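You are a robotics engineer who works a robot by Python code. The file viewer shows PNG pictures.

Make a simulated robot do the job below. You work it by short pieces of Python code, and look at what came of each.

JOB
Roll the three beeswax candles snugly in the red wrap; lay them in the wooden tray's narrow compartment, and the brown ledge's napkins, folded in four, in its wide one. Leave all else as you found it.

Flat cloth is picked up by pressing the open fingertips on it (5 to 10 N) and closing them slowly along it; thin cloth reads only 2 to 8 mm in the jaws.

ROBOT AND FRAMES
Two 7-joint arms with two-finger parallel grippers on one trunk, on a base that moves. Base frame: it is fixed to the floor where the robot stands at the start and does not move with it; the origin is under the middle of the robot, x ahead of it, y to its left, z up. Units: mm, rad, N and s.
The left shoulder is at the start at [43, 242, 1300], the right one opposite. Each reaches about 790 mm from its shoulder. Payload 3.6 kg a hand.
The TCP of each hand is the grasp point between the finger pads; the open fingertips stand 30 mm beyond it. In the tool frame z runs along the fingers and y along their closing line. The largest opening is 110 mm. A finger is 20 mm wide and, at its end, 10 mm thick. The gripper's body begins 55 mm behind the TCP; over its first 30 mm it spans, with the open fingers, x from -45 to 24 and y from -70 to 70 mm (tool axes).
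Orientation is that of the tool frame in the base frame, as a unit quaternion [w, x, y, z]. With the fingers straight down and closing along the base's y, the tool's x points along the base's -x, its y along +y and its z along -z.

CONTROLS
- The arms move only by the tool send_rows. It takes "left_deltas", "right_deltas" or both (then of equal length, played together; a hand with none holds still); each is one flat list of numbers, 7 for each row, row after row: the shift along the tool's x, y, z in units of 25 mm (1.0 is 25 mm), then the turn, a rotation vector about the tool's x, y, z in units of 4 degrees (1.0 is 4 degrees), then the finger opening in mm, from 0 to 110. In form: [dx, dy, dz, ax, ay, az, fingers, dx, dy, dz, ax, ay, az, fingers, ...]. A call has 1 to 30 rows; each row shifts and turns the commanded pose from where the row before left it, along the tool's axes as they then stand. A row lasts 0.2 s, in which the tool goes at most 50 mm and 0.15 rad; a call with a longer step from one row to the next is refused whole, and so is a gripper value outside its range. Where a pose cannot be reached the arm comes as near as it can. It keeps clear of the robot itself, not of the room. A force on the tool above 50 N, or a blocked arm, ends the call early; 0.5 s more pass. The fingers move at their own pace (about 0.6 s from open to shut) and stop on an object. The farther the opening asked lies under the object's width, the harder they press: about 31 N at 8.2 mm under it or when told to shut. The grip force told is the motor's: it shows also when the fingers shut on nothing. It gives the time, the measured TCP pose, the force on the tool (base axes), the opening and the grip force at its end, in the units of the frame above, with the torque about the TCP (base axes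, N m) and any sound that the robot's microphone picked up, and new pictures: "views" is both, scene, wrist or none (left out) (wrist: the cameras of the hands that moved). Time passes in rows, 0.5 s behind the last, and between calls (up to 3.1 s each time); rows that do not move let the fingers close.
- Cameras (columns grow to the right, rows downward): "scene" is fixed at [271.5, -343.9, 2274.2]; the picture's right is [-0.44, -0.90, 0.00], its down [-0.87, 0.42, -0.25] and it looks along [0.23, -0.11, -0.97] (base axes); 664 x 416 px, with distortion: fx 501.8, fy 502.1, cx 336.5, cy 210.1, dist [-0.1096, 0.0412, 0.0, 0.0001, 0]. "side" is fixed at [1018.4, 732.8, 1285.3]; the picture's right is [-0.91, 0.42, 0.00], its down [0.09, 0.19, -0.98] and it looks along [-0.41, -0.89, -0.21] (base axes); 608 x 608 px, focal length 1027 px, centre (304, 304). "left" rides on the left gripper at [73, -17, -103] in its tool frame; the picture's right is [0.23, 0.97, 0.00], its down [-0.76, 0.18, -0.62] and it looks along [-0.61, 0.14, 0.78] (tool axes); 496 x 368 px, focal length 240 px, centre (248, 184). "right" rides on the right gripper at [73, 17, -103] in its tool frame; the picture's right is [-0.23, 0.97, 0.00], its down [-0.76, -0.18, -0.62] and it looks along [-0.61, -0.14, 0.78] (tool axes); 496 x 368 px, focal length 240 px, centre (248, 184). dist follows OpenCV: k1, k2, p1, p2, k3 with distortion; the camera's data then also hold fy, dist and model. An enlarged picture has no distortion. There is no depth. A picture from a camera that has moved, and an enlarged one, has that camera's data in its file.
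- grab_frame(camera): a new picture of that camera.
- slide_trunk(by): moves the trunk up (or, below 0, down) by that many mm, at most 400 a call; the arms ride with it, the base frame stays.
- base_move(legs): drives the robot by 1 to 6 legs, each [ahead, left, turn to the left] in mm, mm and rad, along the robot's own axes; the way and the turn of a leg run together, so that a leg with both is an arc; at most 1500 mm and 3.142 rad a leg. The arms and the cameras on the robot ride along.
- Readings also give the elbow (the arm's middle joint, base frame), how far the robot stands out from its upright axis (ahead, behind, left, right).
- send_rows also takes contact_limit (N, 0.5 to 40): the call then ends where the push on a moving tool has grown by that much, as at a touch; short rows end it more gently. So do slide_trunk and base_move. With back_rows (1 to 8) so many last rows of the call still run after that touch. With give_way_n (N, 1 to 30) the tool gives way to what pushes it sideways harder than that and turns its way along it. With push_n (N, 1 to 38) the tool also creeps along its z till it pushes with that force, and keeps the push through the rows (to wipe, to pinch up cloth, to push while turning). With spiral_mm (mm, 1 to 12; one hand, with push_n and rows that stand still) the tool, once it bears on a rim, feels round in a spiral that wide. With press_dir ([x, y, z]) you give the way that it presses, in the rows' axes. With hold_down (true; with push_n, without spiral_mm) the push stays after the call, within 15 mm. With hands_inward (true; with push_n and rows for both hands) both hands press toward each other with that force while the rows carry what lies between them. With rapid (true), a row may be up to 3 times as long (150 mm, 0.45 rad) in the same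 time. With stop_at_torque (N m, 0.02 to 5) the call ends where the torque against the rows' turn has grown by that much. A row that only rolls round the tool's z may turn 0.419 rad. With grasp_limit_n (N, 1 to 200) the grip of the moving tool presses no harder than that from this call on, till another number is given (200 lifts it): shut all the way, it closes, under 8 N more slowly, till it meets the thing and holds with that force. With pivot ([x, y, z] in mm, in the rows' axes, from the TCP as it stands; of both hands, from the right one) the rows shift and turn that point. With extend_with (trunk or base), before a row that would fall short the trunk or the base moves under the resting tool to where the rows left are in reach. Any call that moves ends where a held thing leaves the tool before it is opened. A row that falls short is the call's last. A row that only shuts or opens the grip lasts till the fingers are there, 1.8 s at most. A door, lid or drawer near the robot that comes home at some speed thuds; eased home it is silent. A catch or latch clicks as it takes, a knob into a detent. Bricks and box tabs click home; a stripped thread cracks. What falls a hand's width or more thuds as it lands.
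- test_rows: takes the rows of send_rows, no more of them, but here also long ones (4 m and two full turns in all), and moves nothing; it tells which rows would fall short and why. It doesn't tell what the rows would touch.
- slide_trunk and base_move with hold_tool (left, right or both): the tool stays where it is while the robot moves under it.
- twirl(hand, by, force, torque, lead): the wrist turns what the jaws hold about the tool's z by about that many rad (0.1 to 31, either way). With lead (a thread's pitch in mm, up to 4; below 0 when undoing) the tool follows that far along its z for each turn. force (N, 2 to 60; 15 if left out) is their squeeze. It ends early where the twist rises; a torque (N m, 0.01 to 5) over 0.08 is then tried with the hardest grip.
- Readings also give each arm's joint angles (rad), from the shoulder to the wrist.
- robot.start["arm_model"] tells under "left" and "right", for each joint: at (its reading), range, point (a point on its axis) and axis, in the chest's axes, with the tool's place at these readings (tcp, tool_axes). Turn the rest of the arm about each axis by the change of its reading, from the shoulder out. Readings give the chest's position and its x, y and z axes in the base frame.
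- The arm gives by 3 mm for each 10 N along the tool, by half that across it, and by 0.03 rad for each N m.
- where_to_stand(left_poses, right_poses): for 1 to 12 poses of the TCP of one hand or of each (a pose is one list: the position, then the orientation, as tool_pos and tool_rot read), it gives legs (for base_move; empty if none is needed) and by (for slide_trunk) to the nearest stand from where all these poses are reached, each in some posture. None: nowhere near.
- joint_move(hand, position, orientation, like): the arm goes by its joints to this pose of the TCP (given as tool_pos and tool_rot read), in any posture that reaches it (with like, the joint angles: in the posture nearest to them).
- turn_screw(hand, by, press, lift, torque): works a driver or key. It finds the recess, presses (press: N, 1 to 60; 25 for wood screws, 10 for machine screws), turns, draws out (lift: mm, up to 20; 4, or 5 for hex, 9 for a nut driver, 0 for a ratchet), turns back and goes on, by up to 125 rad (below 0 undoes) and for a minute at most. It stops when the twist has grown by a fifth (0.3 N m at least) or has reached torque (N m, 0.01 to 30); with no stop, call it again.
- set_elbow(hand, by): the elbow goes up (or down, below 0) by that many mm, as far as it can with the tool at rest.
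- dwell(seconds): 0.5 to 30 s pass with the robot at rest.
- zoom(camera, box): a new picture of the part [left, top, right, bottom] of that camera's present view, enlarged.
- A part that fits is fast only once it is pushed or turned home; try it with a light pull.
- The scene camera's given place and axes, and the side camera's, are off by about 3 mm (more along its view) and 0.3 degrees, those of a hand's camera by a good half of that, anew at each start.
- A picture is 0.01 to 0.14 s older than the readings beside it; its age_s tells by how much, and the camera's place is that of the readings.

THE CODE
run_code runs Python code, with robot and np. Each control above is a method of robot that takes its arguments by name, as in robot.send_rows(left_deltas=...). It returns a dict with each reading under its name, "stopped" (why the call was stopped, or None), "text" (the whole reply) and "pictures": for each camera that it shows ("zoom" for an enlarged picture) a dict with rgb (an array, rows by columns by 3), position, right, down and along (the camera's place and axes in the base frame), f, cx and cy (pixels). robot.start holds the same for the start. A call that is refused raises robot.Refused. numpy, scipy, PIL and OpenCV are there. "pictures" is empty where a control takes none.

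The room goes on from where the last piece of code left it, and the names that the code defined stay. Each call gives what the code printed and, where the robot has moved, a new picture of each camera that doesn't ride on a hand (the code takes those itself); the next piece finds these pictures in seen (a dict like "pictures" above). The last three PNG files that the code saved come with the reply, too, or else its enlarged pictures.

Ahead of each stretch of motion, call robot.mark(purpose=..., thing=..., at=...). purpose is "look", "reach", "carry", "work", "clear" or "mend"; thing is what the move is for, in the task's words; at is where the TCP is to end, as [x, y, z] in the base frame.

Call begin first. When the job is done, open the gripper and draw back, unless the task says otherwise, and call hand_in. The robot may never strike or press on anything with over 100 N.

Request:
begin()

```text
The code runs in /workdir/runs/start0.
time: 0.0
left_tool_pos: [410.2, -50.8, 1216.0]
left_tool_rot: [-0.003, -0.003, 1.0, 0.0]
left_force: [0.0, 0.0, 0.0]
left_torque: [0.0, 0.0, 0.0]
left_grip_width: 110.0
left_finger_force: 0.0
left_joint angles: [2.047, 0.049, -1.73, 1.489, -1.696, 1.784, -2.304]
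left_elbow: [332.1, 228.0, 1421.0]
right_tool_pos: [309.4, -365.7, 1307.1]
right_tool_rot: [0.005, -0.002, 1.0, -0.002]
right_force: [0.0, 0.0, 0.0]
right_torque: [0.0, 0.0, 0.0]
right_grip_width: 110.0
right_finger_force: 0.1
right_joint angles: [0.206, 2.217, 0.18, 2.093, 2.854, -1.824, 1.086]
right_elbow: [45.0, -488.0, 1494.0]
trunk travel left (down, up): [-414.0, 349.0]
robot x, y, heading: [-2.7, 1.5, 0.0]
stands out: [470.0, 270.0, 300.0, 570.0]
chest position: [23.9, -0.3, 1300.7]
chest axes: [[0.9979, 0.0, -0.0651], [0.0, 1.0, 0.0002], [0.0651, -0.0002, 0.9979]]
at 0 s; pictures: scene, side
```

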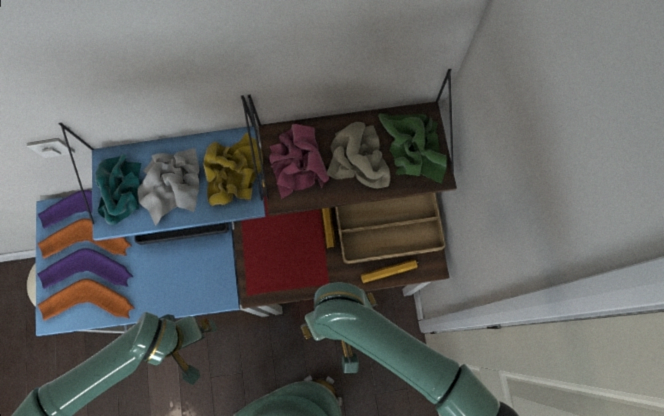

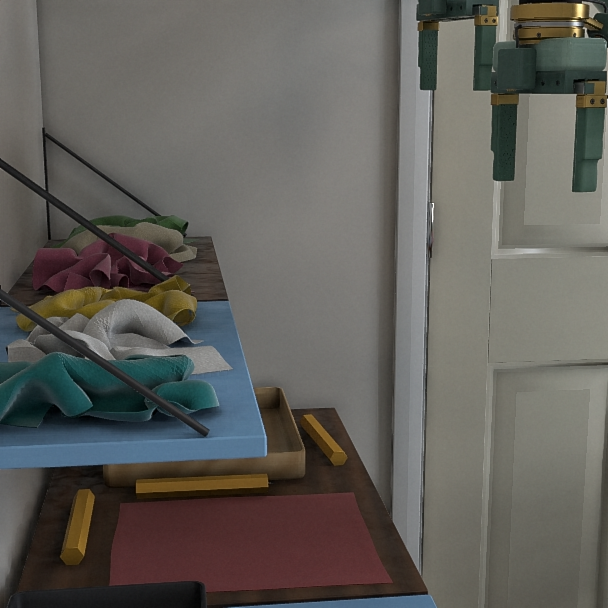

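```python
import numpy as np, cv2
from PIL import Image
print(robot.start.keys())
for k,v in robot.start['pictures'].items():
    print(k,{a:b for a,b in v.items() if a!='rgb'})
print(robot.start['arm_model'])
z=robot.zoom(camera='scene',box=[225,90,475,320])
print({a:b for a,b in z['pictures']['zoom'].items() if a!='rgb'}, z['pictures']['zoom']['rgb'].shape)
Image.fromarray(z['pictures']['zoom']['rgb']).save('a.png')
z2=robot.zoom(camera='side',box=[0,340,440,608])
Image.fromarray(z2['pictures']['zoom']['rgb']).save('b.png')
z3=robot.zoom(camera='side',box=[0,170,300,470])
Image.fromarray(z3['pictures']['zoom']['rgb']).save('c.png')
```

```text
dict_keys(['stopped', 'text', 'time', 'left_tool_pos', 'left_tool_rot', 'left_force', 'left_torque', 'left_grip_width', 'left_finger_force', 'left_joint angles', 'left_elbow', 'right_tool_pos', 'right_tool_rot', 'right_force', 'right_torque', 'right_grip_width', 'right_finger_force', 'right_joint angles', 'right_elbow', 'trunk travel left (down, up)', 'robot x, y, heading', 'stands out', 'chest position', 'chest axes', 'pictures', 'arm_model'])
scene {'position': array([ 271.5, -343.9, 2274.2]), 'right': array([-0.4385, -0.8987,  0.    ]), 'down': array([-0.8696,  0.4243, -0.2525]), 'along': array([ 0.2269, -0.1107, -0.9676]), 'f': 501.8, 'cx': 336.5, 'cy': 210.1, 'fy': 502.1, 'dist': array([-1.096e-01,  4.120e-02,  0.000e+00,  1.000e-04,  0.000e+00]), 'model': 'radial', 'age_s': 0.079}
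right {'position': array([ 233.9, -349.3, 1409.6]), 'right': array([ 2.215e-01,  9.752e-01, -6.000e-04]), 'down': array([ 0.7563, -0.1714,  0.6314]), 'along': array([ 0.6157, -0.1403, -0.7755]), 'f': 239.9, 'cx': 248.0, 'cy': 184.0, 'age_s': 0.079}
left {'position': array([ 338.3,  -67.5, 1319.7]), 'right': array([-2.339e-01,  9.723e-01,  6.000e-04]), 'down': array([0.764 , 0.1833, 0.6187]), 'along': array([ 0.6014,  0.1452, -0.7857]), 'f': 239.9, 'cx': 248.0, 'cy': 184.0, 'age_s': 0.085}
side {'position': array([1018.4,  732.8, 1285.3]), 'right': array([-0.9084,  0.4182,  0.    ]), 'down': array([ 0.0881,  0.1914, -0.9775]), 'along': array([-0.4088, -0.888 , -0.2107]), 'f': 1026.7, 'cx': 304.0, 'cy': 304.0, 'age_s': 0.094}
{'left': {'at': [2.04797, 0.04817, -1.72927, 1.48807, -1.69733, 1.78338, -2.30471], 'range': [[-1.15192, 2.96706], [-0.40143, 2.56563], [-2.56563, 2.56563], [0.03491, 2.51327], [-2.86234, 2.86234], [-2.86234, 2.86234], [-3.00197, 3.00197]], 'point': [[19.5, 173.9, 0.2], [19.5, 242.0, 0.2], [102.5, 246.5, 43.2], [299.6, 228.3, 140.0], [342.4, 141.8, 146.3], [379.2, -49.9, 130.7], [382.5, -50.0, 75.8]], 'axis': [[0.0, -1.0, 0.0002], [-0.4597, 0.0002, 0.8881], [-0.8871, -0.0483, -0.4591], [0.4472, 0.1574, -0.8805], [-0.1877, 0.979, 0.0797], [0.6085, 0.5838, 0.5375], [-0.0607, 0.001, 0.9982]], 'slides': [False, False, False, False, False, False, False], 'tcp': [390.7, -50.1, -59.0], 'tool_axes': [[-0.9981, -0.0052, -0.0607], [-0.0051, 1.0, -0.0013], [0.0607, -0.001, -0.9982]]}, 'right': {'at': [0.20612, 2.21709, 0.18064, 2.0923, 2.85414, -1.82457, 1.0849], 'range': [[-1.15192, 2.96706], [-0.40143, 2.56563], [-2.56563, 2.56563], [0.03491, 2.51327], [-2.86234, 2.86234], [-2.86234, 2.86234], [-3.00197, 3.00197]], 'point': [[19.5, -173.4, 0.3], [19.5, -241.5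, 0.3], [7.9, -316.2, 55.5], [8.2, -487.4, 194.2], [98.9, -460.7, 214.3], [269.4, -364.4, 214.9], [273.6, -364.6, 160.0]], 'axis': [[0.0, -1.0, 0.0002], [-0.9788, 0.0, -0.205], [-0.1234, -0.7982, 0.5895], [-0.3368, 0.5925, 0.7318], [0.8709, 0.4915, 0.0028], [0.8031, -0.4029, -0.4389], [0.0762, -0.0033, -0.9971]], 'slides': [False, False, False, False, False, False, False], 'tcp': [283.9, -365.0, 25.4], 'tool_axes': [[-0.9971, -0.0042, -0.0762], [-0.0039, 1.0, -0.0037], [0.0762, -0.0033, -0.9971]]}}
{'position': array([ 271.5, -343.9, 2274.2]), 'right': array([-0.4385, -0.8987,  0.    ]), 'down': array([-0.8696,  0.4243, -0.2525]), 'along': array([ 0.2269, -0.1107, -0.9676]), 'f': 893.4, 'cx': 307.2, 'cy': 216.7, 'age_s': 0.079} (415, 664, 3)
at 0 s; pictures: a.png, b.png, c.png
```

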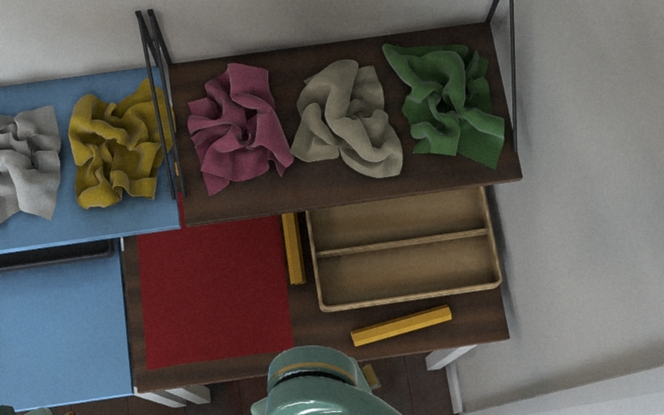

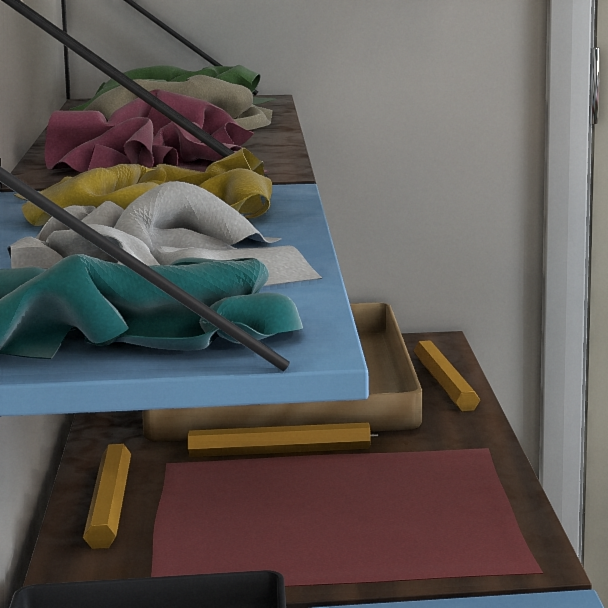

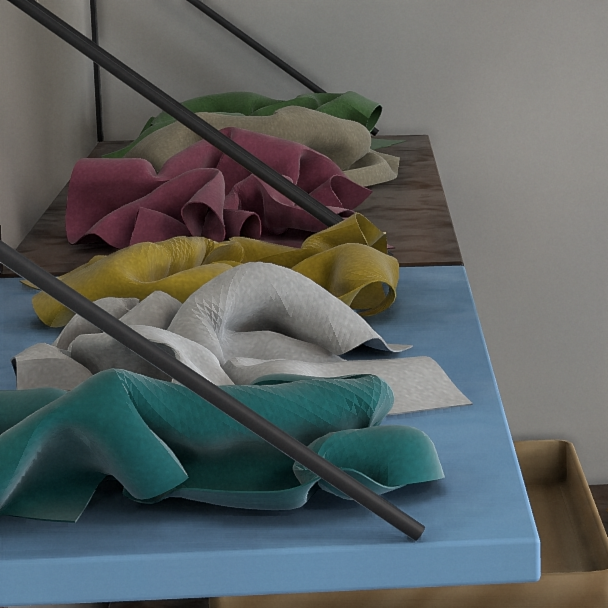

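```python
def grab(cam):
    r=robot.grab_frame(camera=cam)
    return r['pictures'][cam]
def save(p,name,scale=1):
    im=Image.fromarray(p['rgb'] if isinstance(p,dict) else p)
    if scale!=1: im=im.resize((int(im.width*scale),int(im.height*scale)),Image.LANCZOS)
    im.save(name)
def zoom(cam,box):
    return robot.zoom(camera=cam,box=box)['pictures']['zoom']
def ray(p,u,v):
    if 'dist' in p and p.get('dist') is not None:
        K=np.array([[p['f'],0,p['cx']],[0,p.get('fy',p['f']),p['cy']],[0,0,1.]])
        x,y=cv2.undistortPoints(np.array([[[u,v]]],float),K,np.array(p['dist'],float))[0,0]
    else:
        x=(u-p['cx'])/p['f']; y=(v-p['cy'])/p['f']
    d=np.array(p['right'])*x+np.array(p['down'])*y+np.array(p['along'])
    return np.array(p['position'],float),d/np.linalg.norm(d)
def onz(p,u,v,z):
    o,d=ray(p,u,v); return o+d*(z-o[2])/d[2]
def tri(*obs):
    A=np.zeros((3,3));b=np.zeros(3);rs=[]
    for p,u,v in obs:
        o,d=ray(p,u,v);M=np.eye(3)-np.outer(d,d);A+=M;b+=M@o;rs.append((o,M))
    X=np.linalg.solve(A,b)
    return X,[round(float(np.linalg.norm(M@(X-o))),1) for o,M in rs]
def proj(p,X):
    X=np.atleast_2d(np.array(X,float));d=X-np.array(p['position'])
    x=d@np.array(p['right']);y=d@np.array(p['down']);z=d@np.array(p['along'])
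    x=x/z;y=y/z
    if 'dist' in p and p.get('dist') is not None:
        k1,k2,p1,p2,k3=p['dist'];r2=x*x+y*y;s=1+k1*r2+k2*r2*r2+k3*r2**3
        x,y=x*s+2*p1*x*y+p2*(r2+2*x*x),y*s+p1*(r2+2*y*y)+2*p2*x*y
    return np.stack([p['f']*x+p['cx'],p.get('fy',p['f'])*y+p['cy']],1)
np.set_printoptions(precision=1,suppress=True,linewidth=150)
L0=grab('left');R0=grab('right')
save(L0,'a.png',2);save(R0,'b.png',2)
S0=grab('scene');D0=grab('side')
save(S0,'c.png',2)
```

```text
at 0 s; pictures: a.png, b.png, c.png
```

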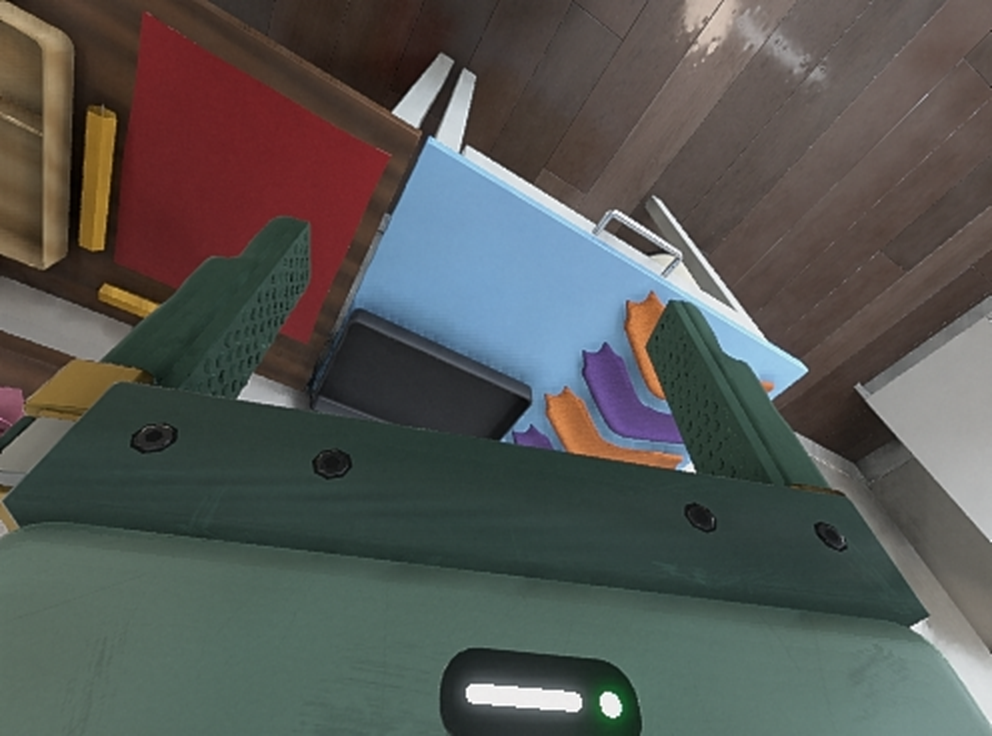

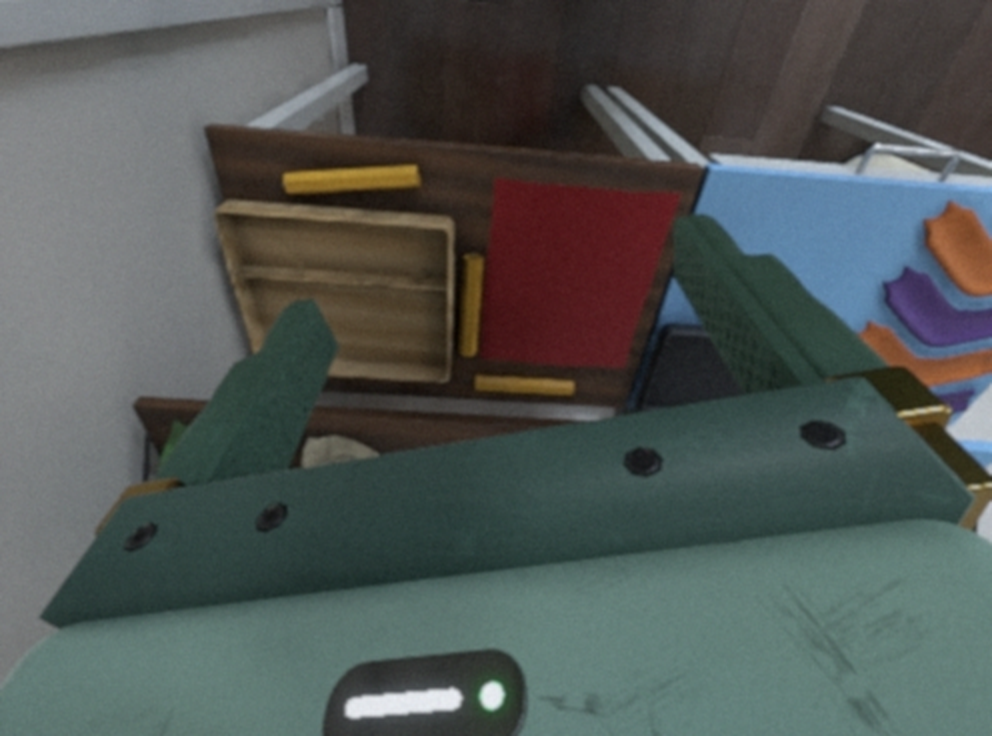

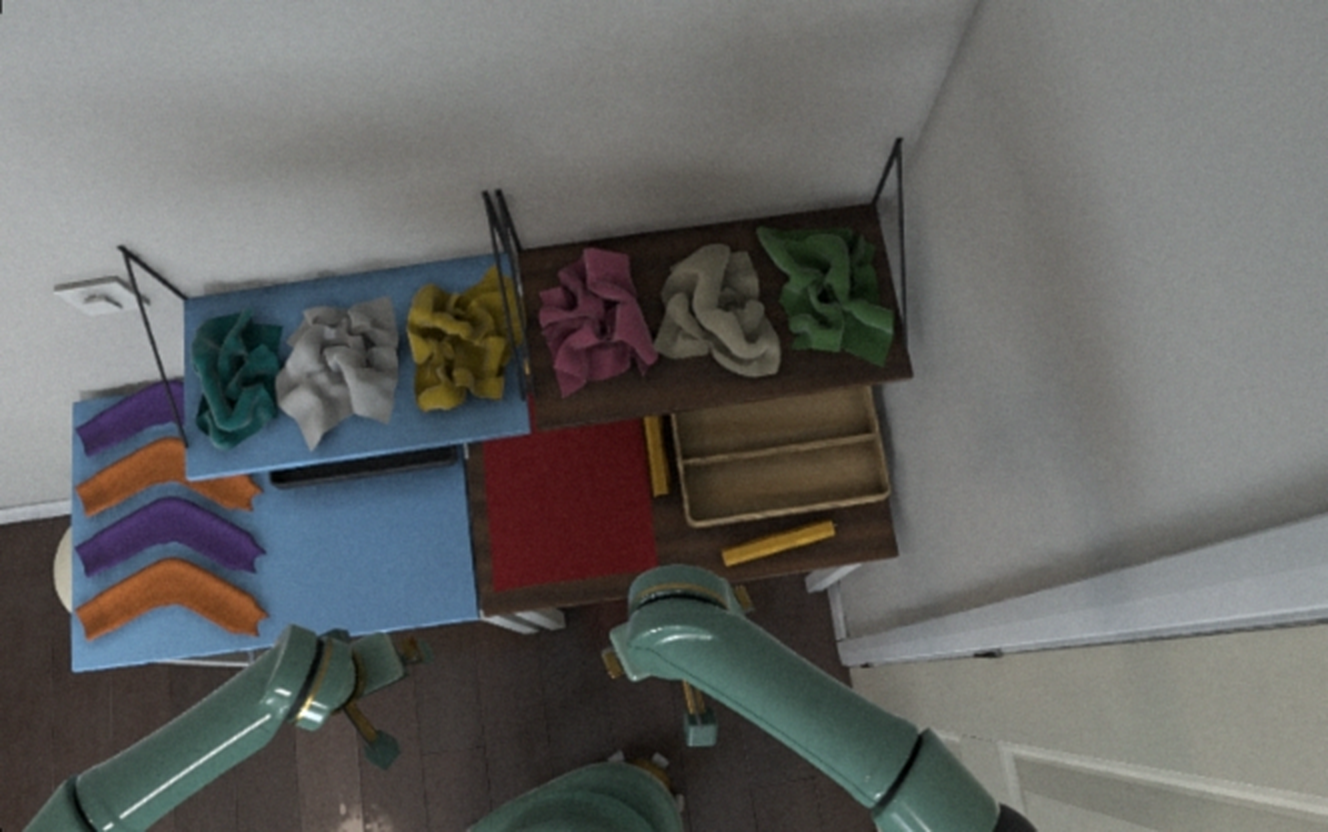

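```python
Z1=zoom('scene',[230,195,350,315]);save(Z1,'a.png',2)
Z2=zoom('scene',[325,180,465,295]);save(Z2,'b.png',2)
Z3=zoom('side',[0,370,450,608]);save(Z3,'c.png',2)
print(Z1['rgb'].shape,Z3['rgb'].shape)
```

```text
(415, 664, 3) (608, 608, 3)
at 0 s; pictures: a.png, b.png, c.png
```

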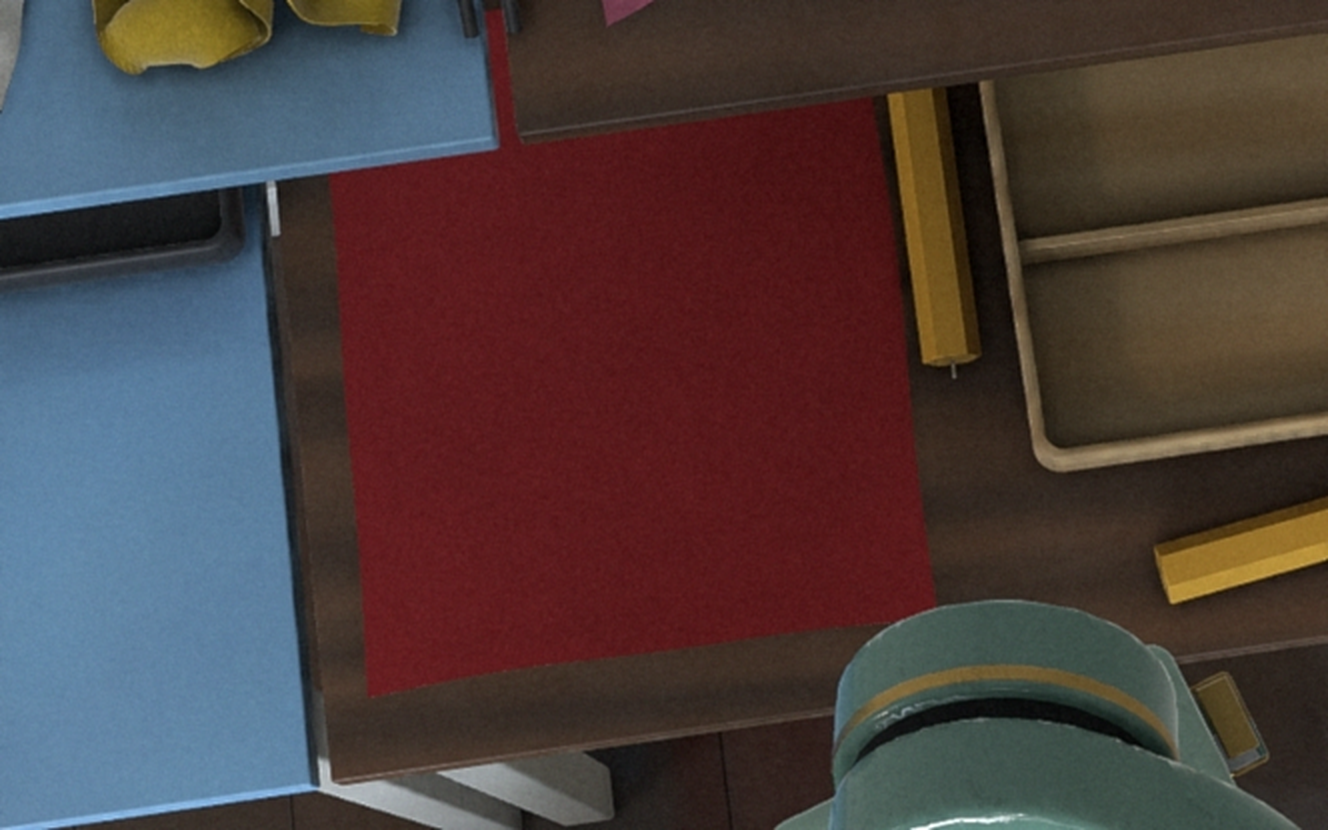

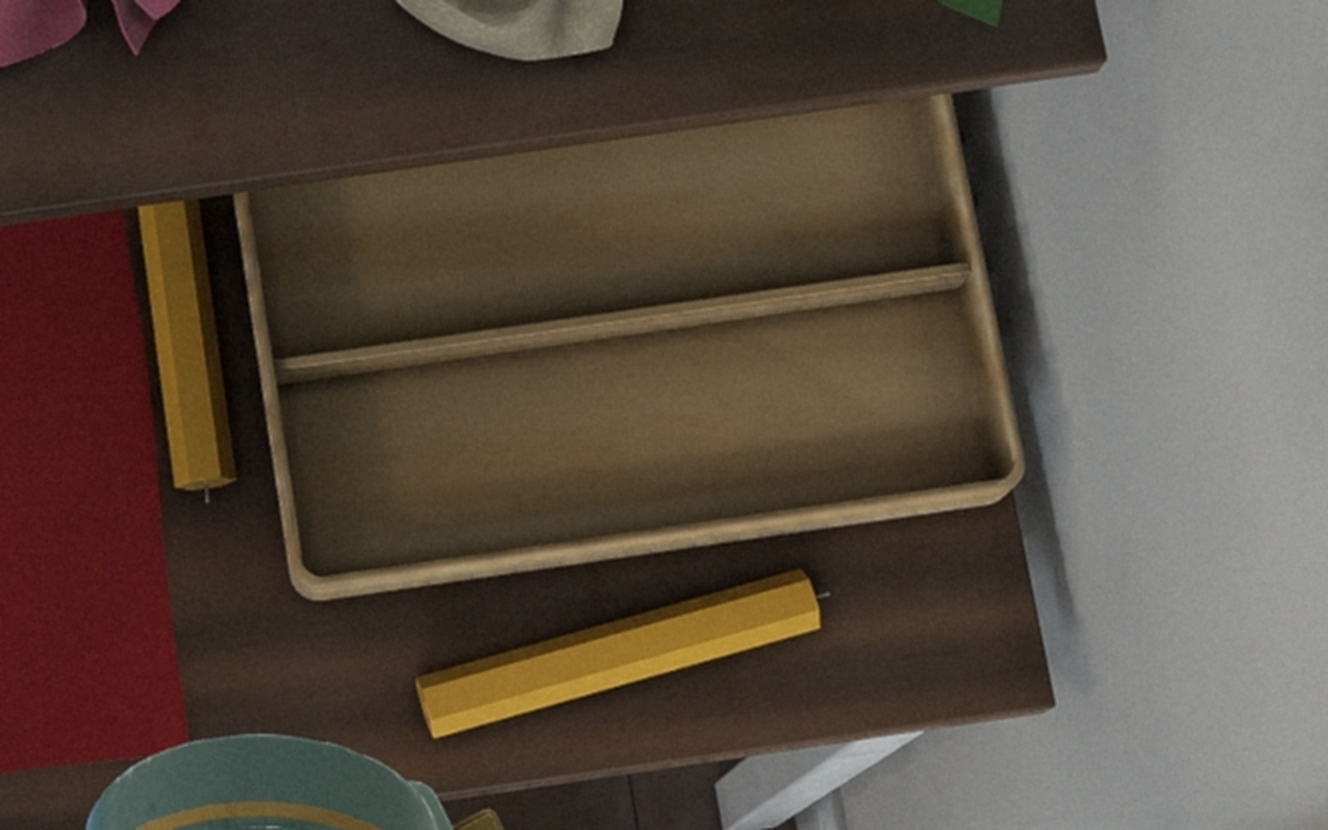

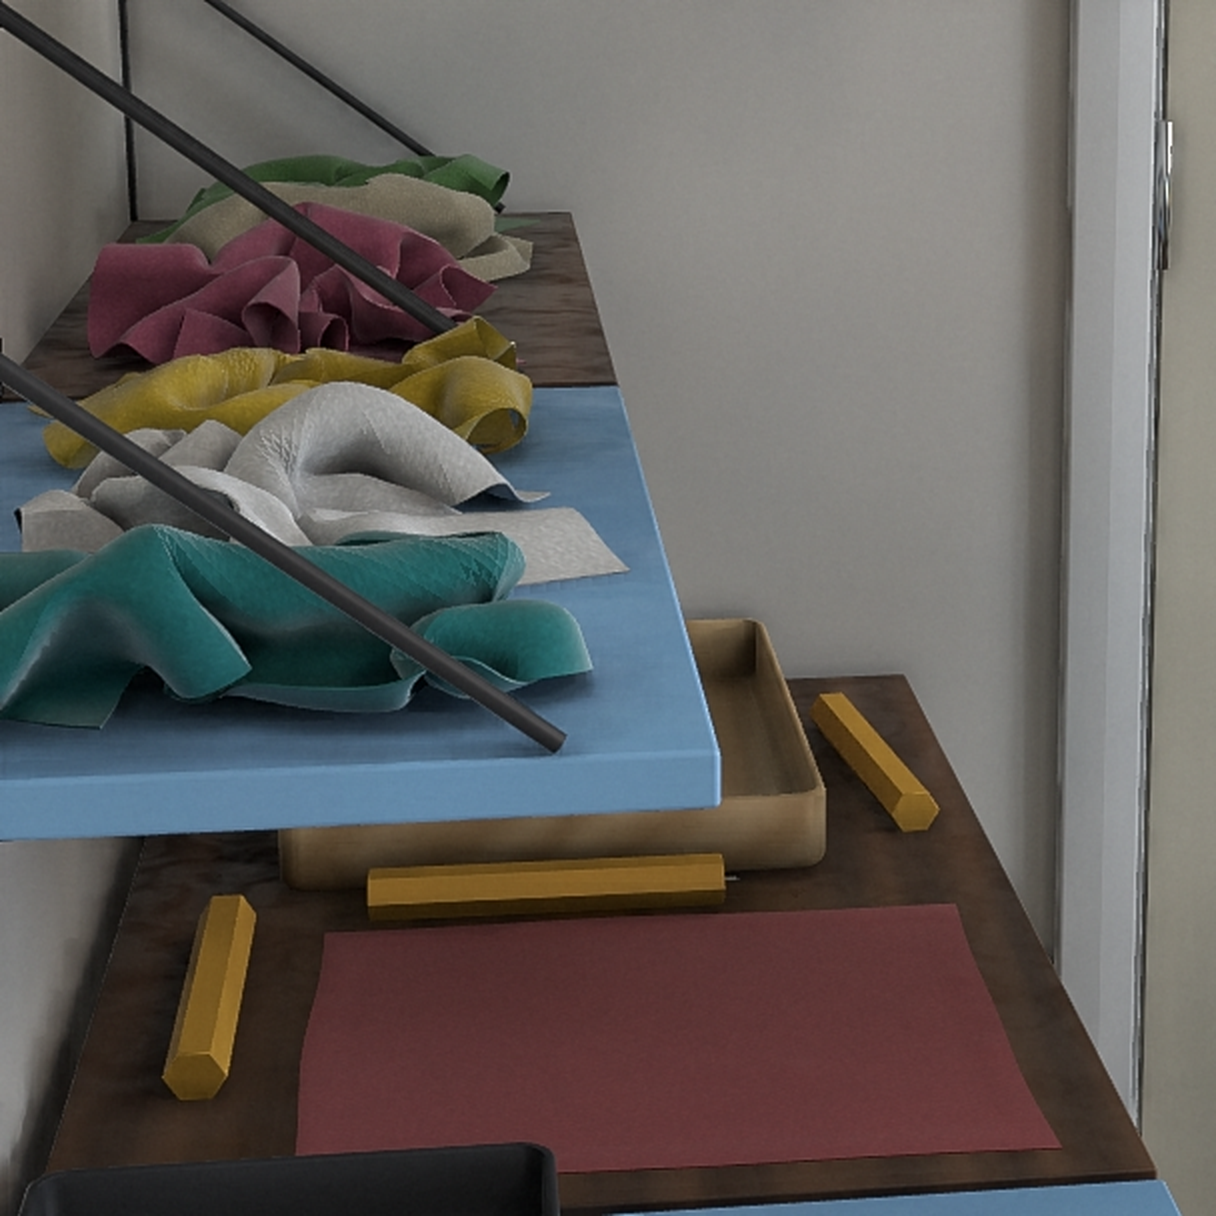

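```python
def o(p,u,v,s=2): return (p,u/s,v/s)
pts={
'wrap_FL':tri(o(Z1,369,697),o(Z3,1061,1147),o(L0,390,155),o(R0,680,194)),
'wrap_FL2':tri(o(Z1,369,697),o(Z3,1061,1147)),
'tab_FR':tri(o(Z2,1055,706),o(Z3,905,675)),
'tab_FR2':tri(o(Z2,1055,706),o(Z3,905,675),o(R0,206,126)),
'tab_FL':tri(o(Z1,333,781),o(Z3,1156,1172)),
'wrap_FR':tri(o(Z3,955,904),o(L0,146,12),o(R0,497,180)),
'wrap_BR':tri(o(Z3,325,933),o(L0,115,260),o(R0,480,361)),
'ledge_FR':tri(o(Z2,1106,60),o(Z3,570,212)),
'blueledge_FL':tri(o(S0,187,477),o(Z3,718,752)),
'blueledge_FR':tri(o(Z1,497,143),o(Z3,620,387)),
'wick2':tri(o(Z1,955,378),o(Z3,739,878)),
'tray_FRtop':tri(o(Z2,1014,474),o(Z3,758,621)),
'tray_FLtop':tri(o(Z2,303,583),o(Z3,820,790)),
}
for k,v in pts.items(): print(k,v)
```

```text
wrap_FL (array([ 506.5, -154.4,  756.8]), [4.2, 2.1, 6.8, 5.1])
wrap_FL2 (array([ 504.1, -157.7,  756.2]), [1.3, 1.3])
tab_FR (array([ 285.7, -733.6,  754.9]), [0.8, 0.8])
tab_FR2 (array([ 288.8, -732.3,  756.8]), [3.8, 1.7, 5.1])
tab_FL (array([ 477.9, -128.7,  753.4]), [1.7, 1.7])
wrap_FR (array([ 433. , -389.2,  758.5]), [2.6, 5.7, 6.8])
wrap_BR (array([ 719.5, -483.4,  758.3]), [2.4, 9.6, 10.1])
ledge_FR (array([ 477.6, -788.5, 1047.3]), [2.1, 2.1])
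blueledge_FL (array([ 762. ,  107.2, 1046.5]), [2.3, 2.3])
blueledge_FR (array([ 625.5, -316.6, 1047.4]), [1.0, 1.0])
wick2 (array([ 518.6, -449. ,  765.9]), [0.3, 0.3])
tray_FRtop (array([ 376.4, -754.6,  795.5]), [0.3, 0.3])
tray_FLtop (array([ 466.1, -467.5,  797.2]), [0.5, 0.5])
at 0 s; pictures: none, as the robot has not moved
```

```python
TH=np.radians(-17.6)
U=np.array([np.cos(TH),np.sin(TH),0]);V=np.array([-np.sin(TH),np.cos(TH),0]);Zv=np.array([0,0,1.])
RT=np.stack([U,V,Zv],1)
def toT(X): return np.array(X)@RT
def toB(X): return np.array(X,float)@RT.T
for k,v in pts.items(): print(k,toT(v[0]))
ZT=755.;ZL=1047.
from PIL import ImageDraw
def ortho(p,z,ur,vr,s=1.5,grid=50,name=None,gain=1.0):
    # picture: up = +u, left = +v
    H=int((ur[1]-ur[0])*s);W=int((vr[1]-vr[0])*s)
    uu=ur[1]-(np.arange(H)+.5)/s;vv=vr[1]-(np.arange(W)+.5)/s
    G=np.stack(np.broadcast_arrays(uu[:,None],vv[None,:],np.full((1,1),z)),-1).reshape(-1,3)
    B=toB(G)
    px=proj(p,B)-0.5
    dep=(B-np.array(p['position']))@np.array(p['along'])
    px[dep<=0]=-100
    px=px.reshape(H,W,2).astype(np.float32)
    im=cv2.remap(p['rgb'],px[...,0],px[...,1],cv2.INTER_CUBIC)
    if gain!=1: im=np.clip(im.astype(float)*gain,0,255).astype(np.uint8)
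    I=Image.fromarray(im);d=ImageDraw.Draw(I,'RGBA')
    if grid:
        for a in np.arange(np.ceil(ur[0]/grid)*grid,ur[1],grid):
            y=(ur[1]-a)*s;d.line([(0,y),(W,y)],fill=(255,255,255,60));d.text((2,y),str(int(a)),fill=(255,255,0,255))
        for a in np.arange(np.ceil(vr[0]/grid)*grid,vr[1],grid):
            x=(vr[1]-a)*s;d.line([(x,0),(x,H)],fill=(255,255,255,60));d.text((x+2,2),str(int(a)),fill=(255,255,0,255))
    if name: I.save(name)
    return I
Zall=zoom('scene',[20,100,470,340])
ortho(Zall,ZT,(400,1000),(-700,700),s=1.0,name='a.png')
ortho(R0,ZT,(400,1000),(-700,300),s=1.3,name='b.png')
ortho(L0,ZT,(400,1000),(-500,700),s=1.1,name='c.png')
for nm in ['left_tool_pos','right_tool_pos','left_elbow','right_elbow']: print(nm,toT(robot.start[nm]))
```

```text
wrap_FL [529.4   6.  756.8]
wrap_FL2 [528.2   2.1 756.2]
tab_FR [ 494.1 -612.8  754.9]
tab_FR2 [ 496.7 -610.7  756.8]
tab_FL [494.4  21.8 753.4]
wrap_FR [ 530.4 -240.1  758.5]
wrap_BR [ 832.  -243.3  758.3]
ledge_FR [ 693.7 -607.1 1047.3]
blueledge_FL [ 694.   332.6 1046.5]
blueledge_FR [ 692.  -112.7 1047.4]
wick2 [ 630.1 -271.2  765.9]
tray_FRtop [ 587.  -605.5  795.5]
tray_FLtop [ 585.6 -304.7  797.2]
left_tool_pos [ 406.4   75.6 1216. ]
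right_tool_pos [ 405.5 -255.  1307.1]
left_elbow [ 247.6  317.7 1421. ]
right_elbow [ 190.5 -451.6 1494. ]
at 0 s; pictures: a.png, b.png, c.png
```

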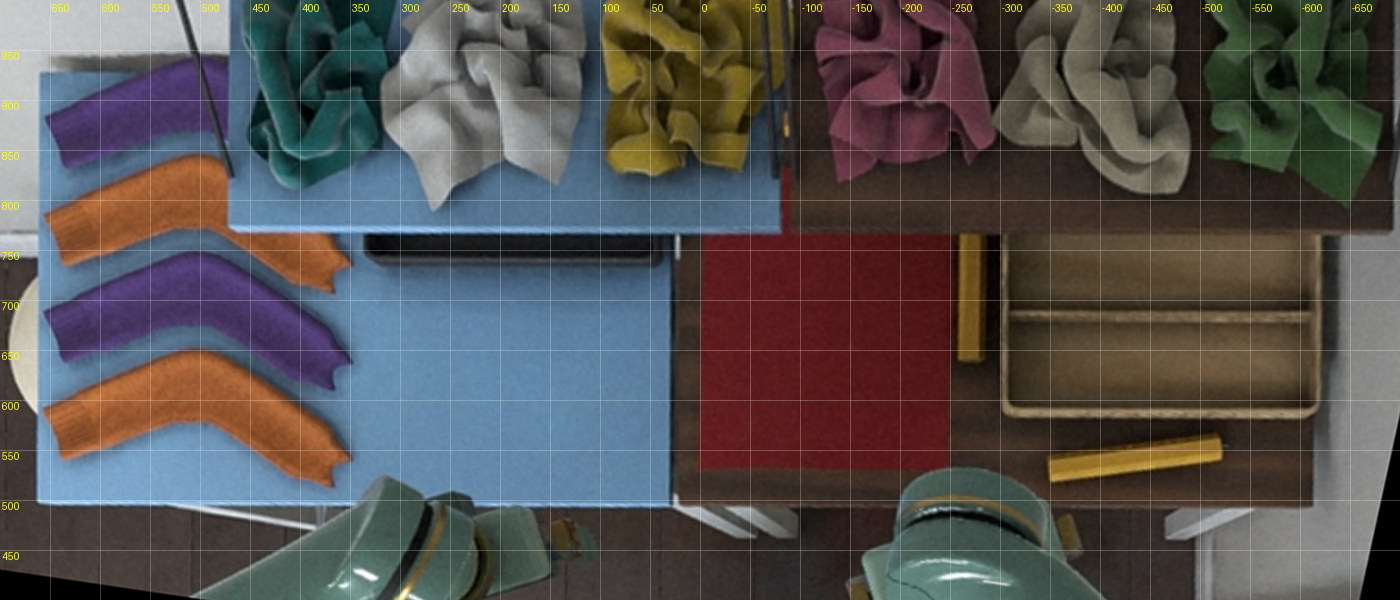

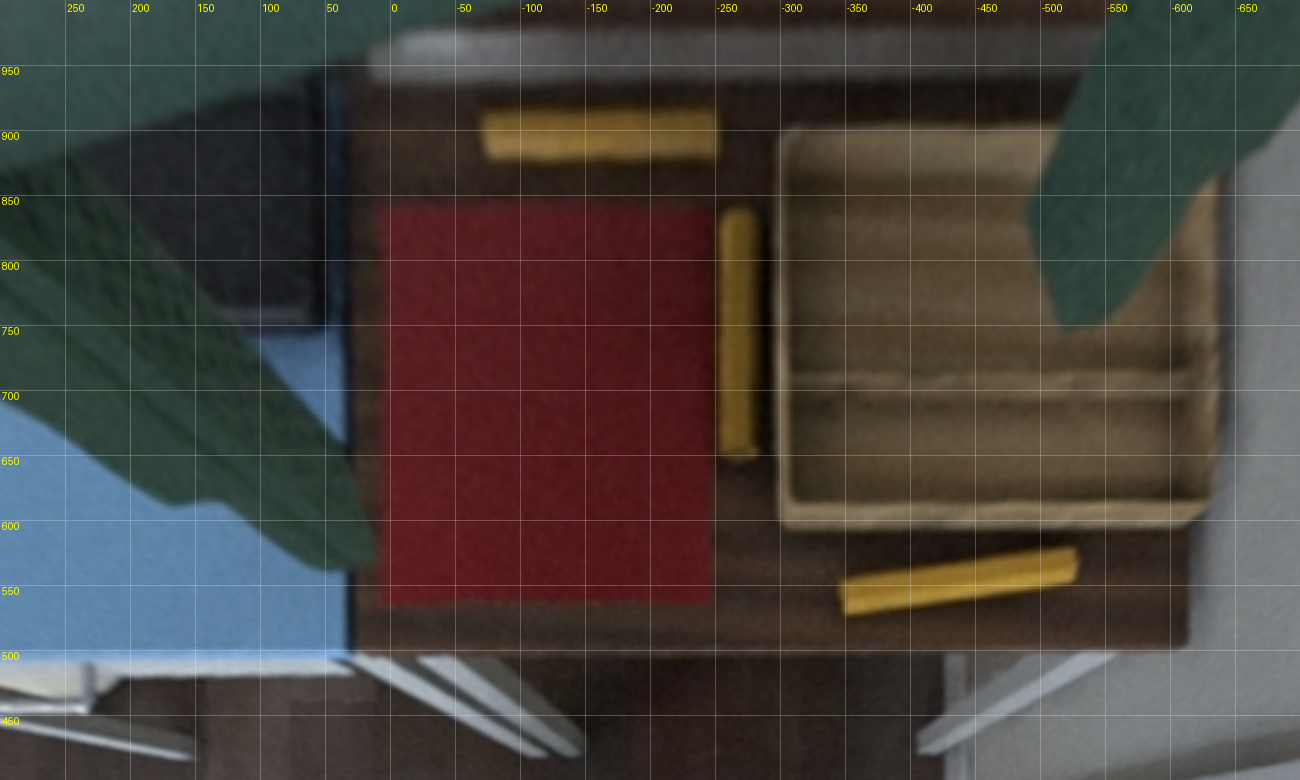

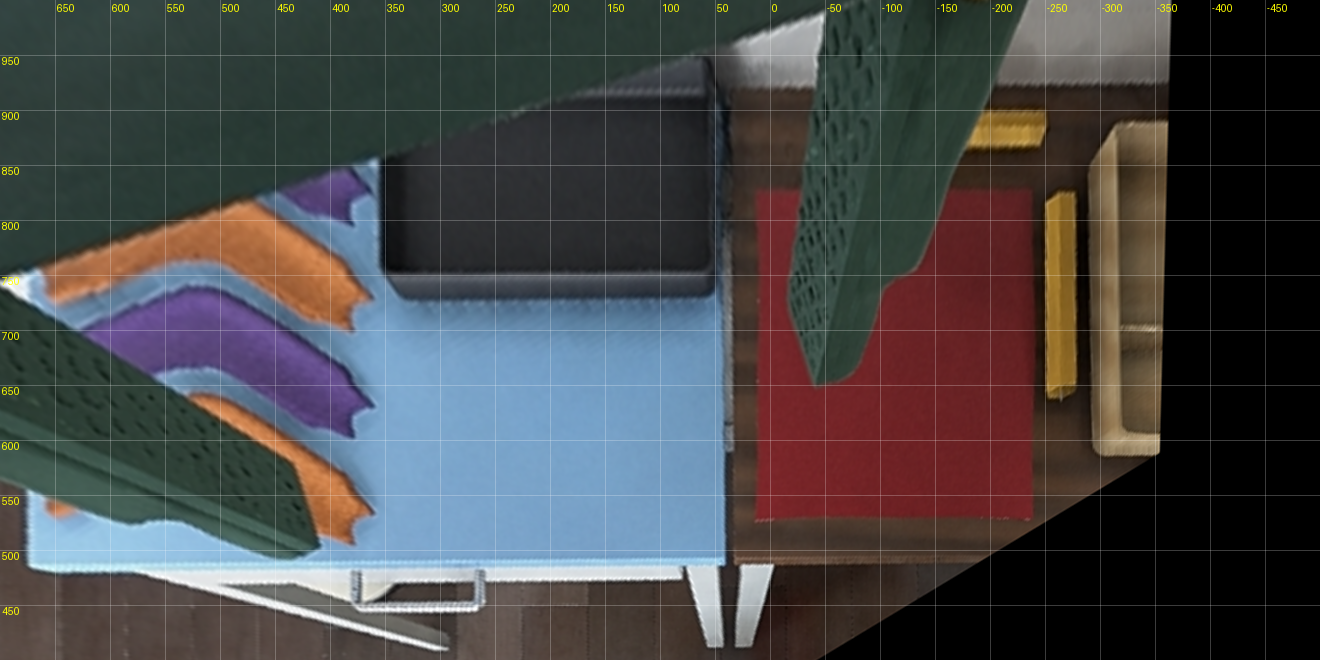

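```python
Zg=zoom('side',[400,0,608,208]);save(Zg,'a.png',1.5)
Zw=zoom('scene',[330,20,664,416]);save(Zw,'b.png',2)
Zn=zoom('scene',[255,95,460,215]);save(Zn,'c.png',2)
def onplane(p,u,v,axis,val):
    oo,d=ray(p,u,v);oo=toT(oo);d=toT(d);return oo+d*(val-oo[axis])/d[axis]
print('ledge top/bot',onplane(Z3,718/2,752/2,1,332.6),onplane(Z3,720/2,804/2,1,332.6))
print('C3 near end',[onplane(Z3,a/2,b/2,1,-75) for a,b in [(163,1075),(177,1053),(211,1052),(228,1074),(213,1097),(179,1099)]])
print('C3 bottom on table',toT(onz(Z3,196/2,1098/2,755)),toT(onz(Z3,240/2,895/2,777)),toT(onz(Z3,212/2,896/2,777)),toT(onz(Z3,177/2,1053/2,777)),toT(onz(Z3,211/2,1052/2,777)))
print('C1 end',[onplane(Z3,a/2,b/2,1,-350) for a,b in [(892,811),(902,793),(929,792),(938,810),(928,828),(902,830)]])
print('table back',toT(onz(Z3,50/2,1170/2,755)),toT(onz(Z3,143/2,842/2,755)))
print('wrap BL',toT(onz(Z3,297/2,1154/2,756)),toT(onz(Z3,325/2,933/2,756)),toT(onz(Z3,955/2,904/2,756)),toT(onz(Z3,1061/2,1147/2,756)))
print('floor wall', toT(onz(S0,838/2,640/2,0)),toT(onz(S0,828/2,595/2,0)))
print('bracket top',tri(o(S0,900,140),(D0,44,129)))
print(toT(tri(o(S0,900,140),(D0,44,129))[0]))
```

```text
ledge top/bot [ 691.7  332.6 1046. ] [ 691.3  332.6 1031.9]
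C3 near end [array([886.9, -75. , 771.6]), array([880.8, -75. , 781. ]), array([867.1, -75. , 780.6]), array([860.7, -75. , 770.4]), array([867.2, -75. , 760.6]), array([880.9, -75. , 760.5])]
C3 bottom on table [875.4 -86.5 755. ] [ 869.3 -252.2  777. ] [ 882.4 -252.6  777. ] [881.8 -83.5 777. ] [867.9 -82.7 777. ]
C1 end [array([ 542.5, -350. ,  767.1]), array([ 537.3, -350. ,  776.8]), array([ 523. , -350. ,  776.7]), array([ 518.2, -350. ,  766.5]), array([ 523.4, -350. ,  756.8]), array([ 537.2, -350. ,  756.3])]
table back [926.7 -30.4 755. ] [ 930.1 -385.3  755. ]
wrap BL [830.6 -29.7 756. ] [ 830.4 -251.6  756. ] [ 526.5 -249.3  756. ] [526.9   2.3 756. ]
floor wall [ 394.6 -622.7    0. ] [ 496.4 -618.4    0. ]
bracket top (array([ 714.7, -861.3, 1215.4]), [3.1, 3.1])
[ 941.7 -604.8 1215.4]
at 0 s; pictures: a.png, b.png, c.png
```

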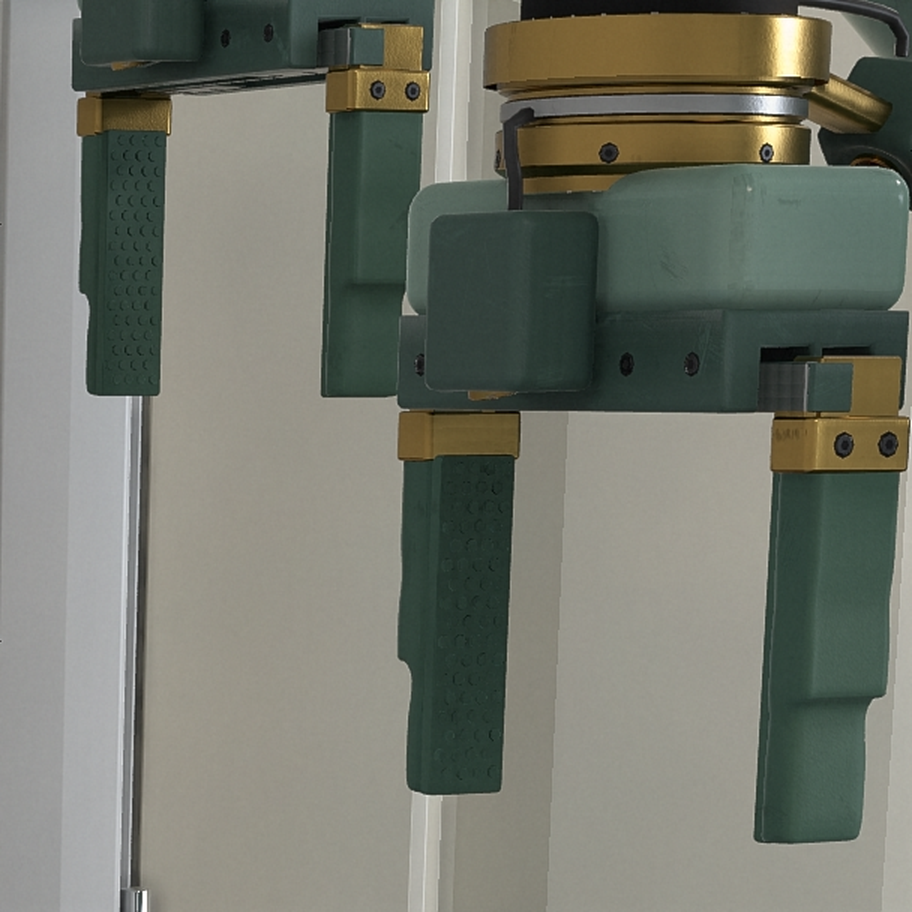

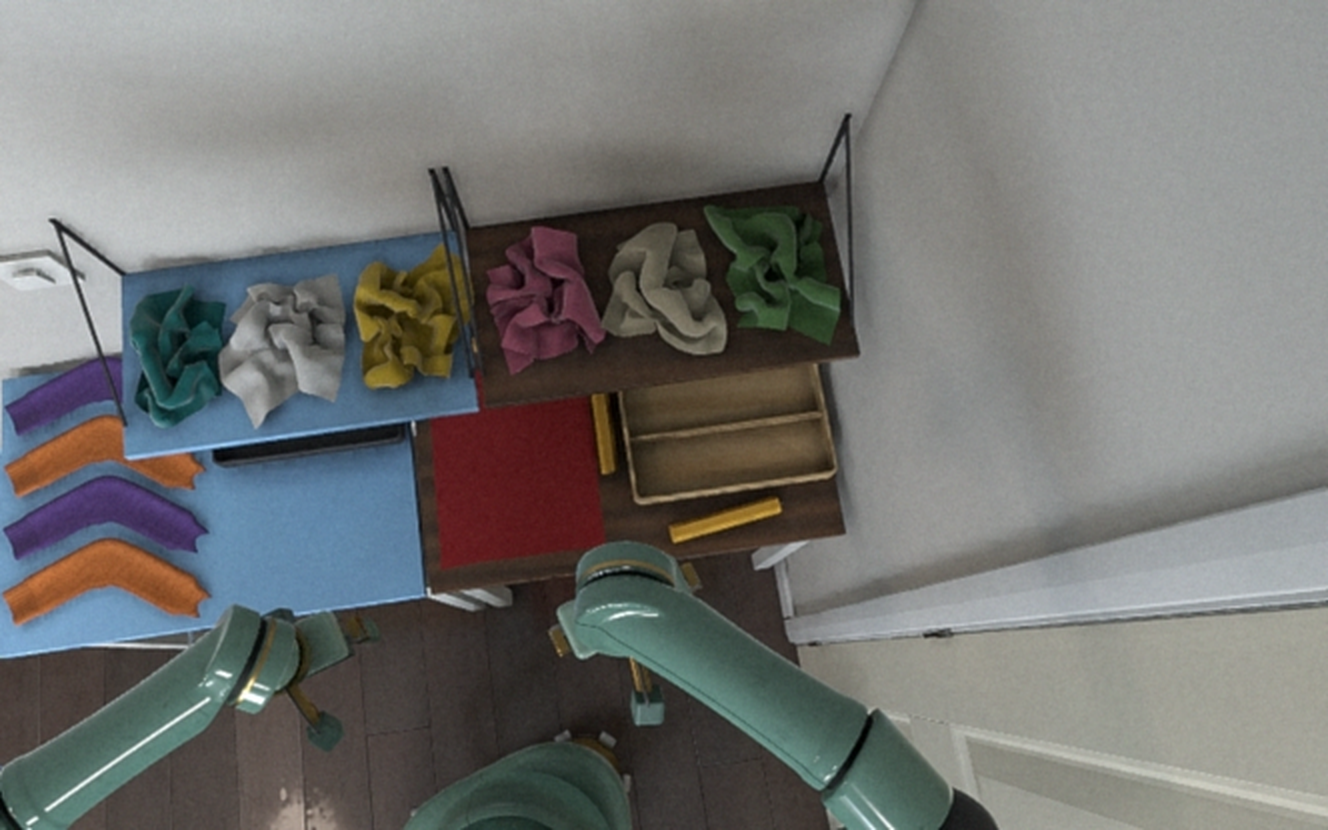

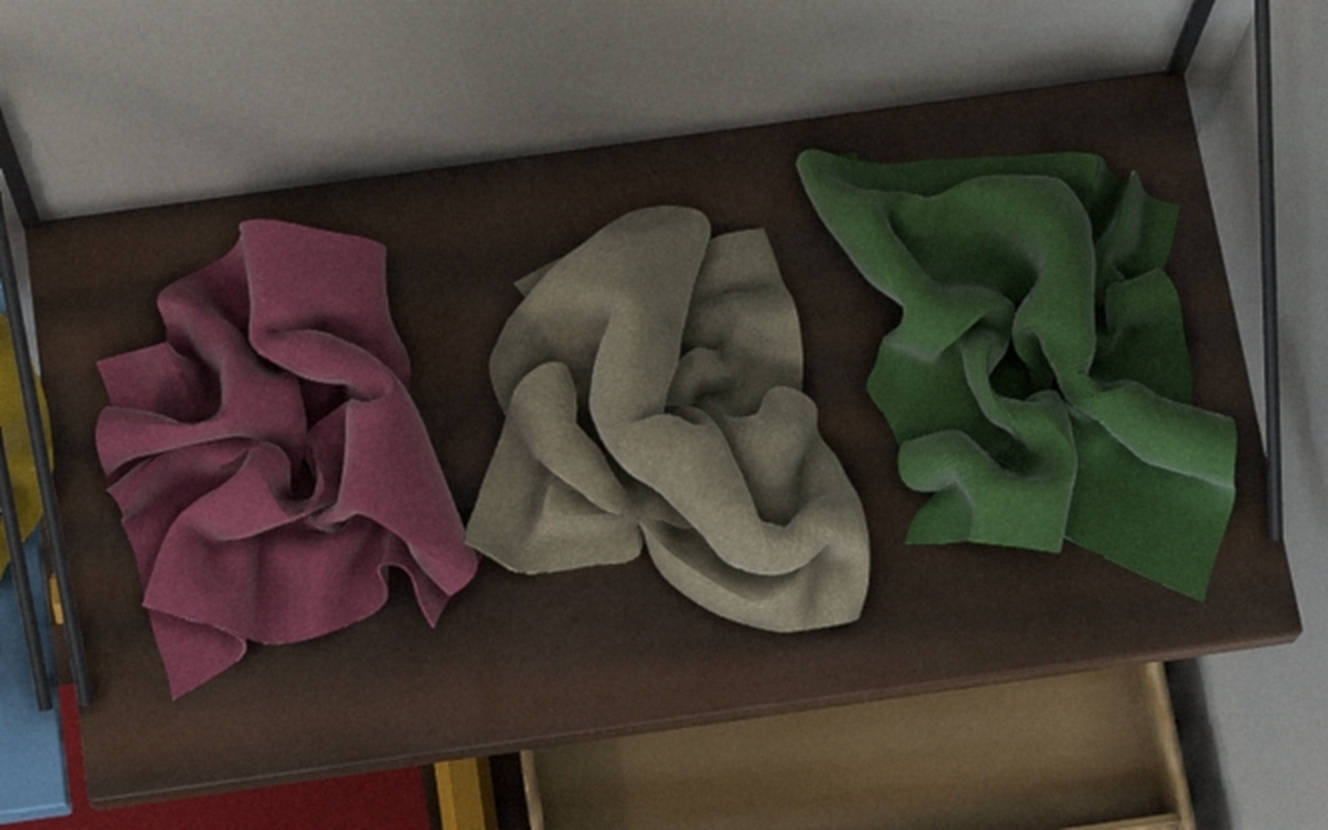

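```python
from scipy.spatial.transform import Rotation as Rot, Slerp
AM=robot.start['arm_model']
def q2R(q): return Rot.from_quat([q[1],q[2],q[3],q[0]]).as_matrix()
def R2q(R):
    x,y,z,w=Rot.from_matrix(R).as_quat();return [w,x,y,z]
def rv(a,t):
    a=np.asarray(a,float);a=a/np.linalg.norm(a);K=np.array([[0,-a[2],a[1]],[a[2],0,-a[0]],[-a[1],a[0],0]])
    return np.eye(3)+np.sin(t)*K+(1-np.cos(t))*K@K
def fk(hand,q,cp,cA):
    m=AM[hand];R=np.array(cA,float).T;t=np.array(cp,float);P=[];A=[]
    for i in range(7):
        p=np.array(m['point'][i]);a=np.array(m['axis'][i])
        P.append(R@p+t);A.append(R@a)
        Ri=rv(a,q[i]-m['at'][i]);t=t+R@(p-Ri@p);R=R@Ri
    return R@np.array(m['tcp'])+t,R@np.array(m['tool_axes']).T,np.array(P),np.array(A)
st=robot.start
for h,box,nm in [('left',[110,290,230,400],'a.png'),('right',[290,270,410,390],'b.png')]:
    tcp,R,P,A=fk(h,st[h+'_joint angles'],st['chest position'],st['chest axes'])
    print(h,tcp,st[h+'_tool_pos'],P[3],st[h+'_elbow']);print(np.round(R,2).tolist(),np.round(q2R(st[h+'_tool_rot']),2).tolist())
    Z=zoom('scene',box);I=Image.fromarray(Z['rgb']).resize((1328,830),Image.LANCZOS);d=ImageDraw.Draw(I)
    W=P[5]
    for k,c in [(4,'red'),(5,'yellow'),(6,'cyan')]:
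        for s in range(-100,101,25):
            x,y=proj(Z,W+A[k]*s)[0]*2;d.ellipse([x-3,y-3,x+3,y+3],fill=c);d.text((x+4,y),str(s),fill=c)
    print('mm/px',np.linalg.norm(W-Z['position'])/Z['f']/2)
    I.save(nm)
r=robot.test_rows(left_deltas=[0,0,1,0,0,0,110]);print(r)
```

```text
left [ 409.6  -49.9 1215.8] [410.2, -50.8, 1216.0] [ 332.1  228.2 1420.7] [332.1, 228.0, 1421.0]
[[-1.0, -0.01, -0.01], [-0.01, 1.0, 0.0], [0.01, 0.0, -1.0]] [[-1.0, -0.01, -0.01], [-0.01, 1.0, -0.0], [0.01, 0.0, -1.0]]
mm/px 0.25873602252177685
right [ 308.7 -365.2 1307.2] [309.4, -365.7, 1307.1] [  44.8 -487.8 1493.8] [45.0, -488.0, 1494.0]
[[-1.0, -0.0, 0.01], [-0.0, 1.0, -0.0], [-0.01, -0.0, -1.0]] [[-1.0, -0.0, 0.01], [-0.0, 1.0, -0.0], [-0.01, -0.0, -1.0]]
mm/px 0.2292583557675844
{'stopped': None, 'text': 'every row is in reach', 'every row is in reach': '', 'pictures': {}}
at 0 s; pictures: scene, side, a.png, b.png
```

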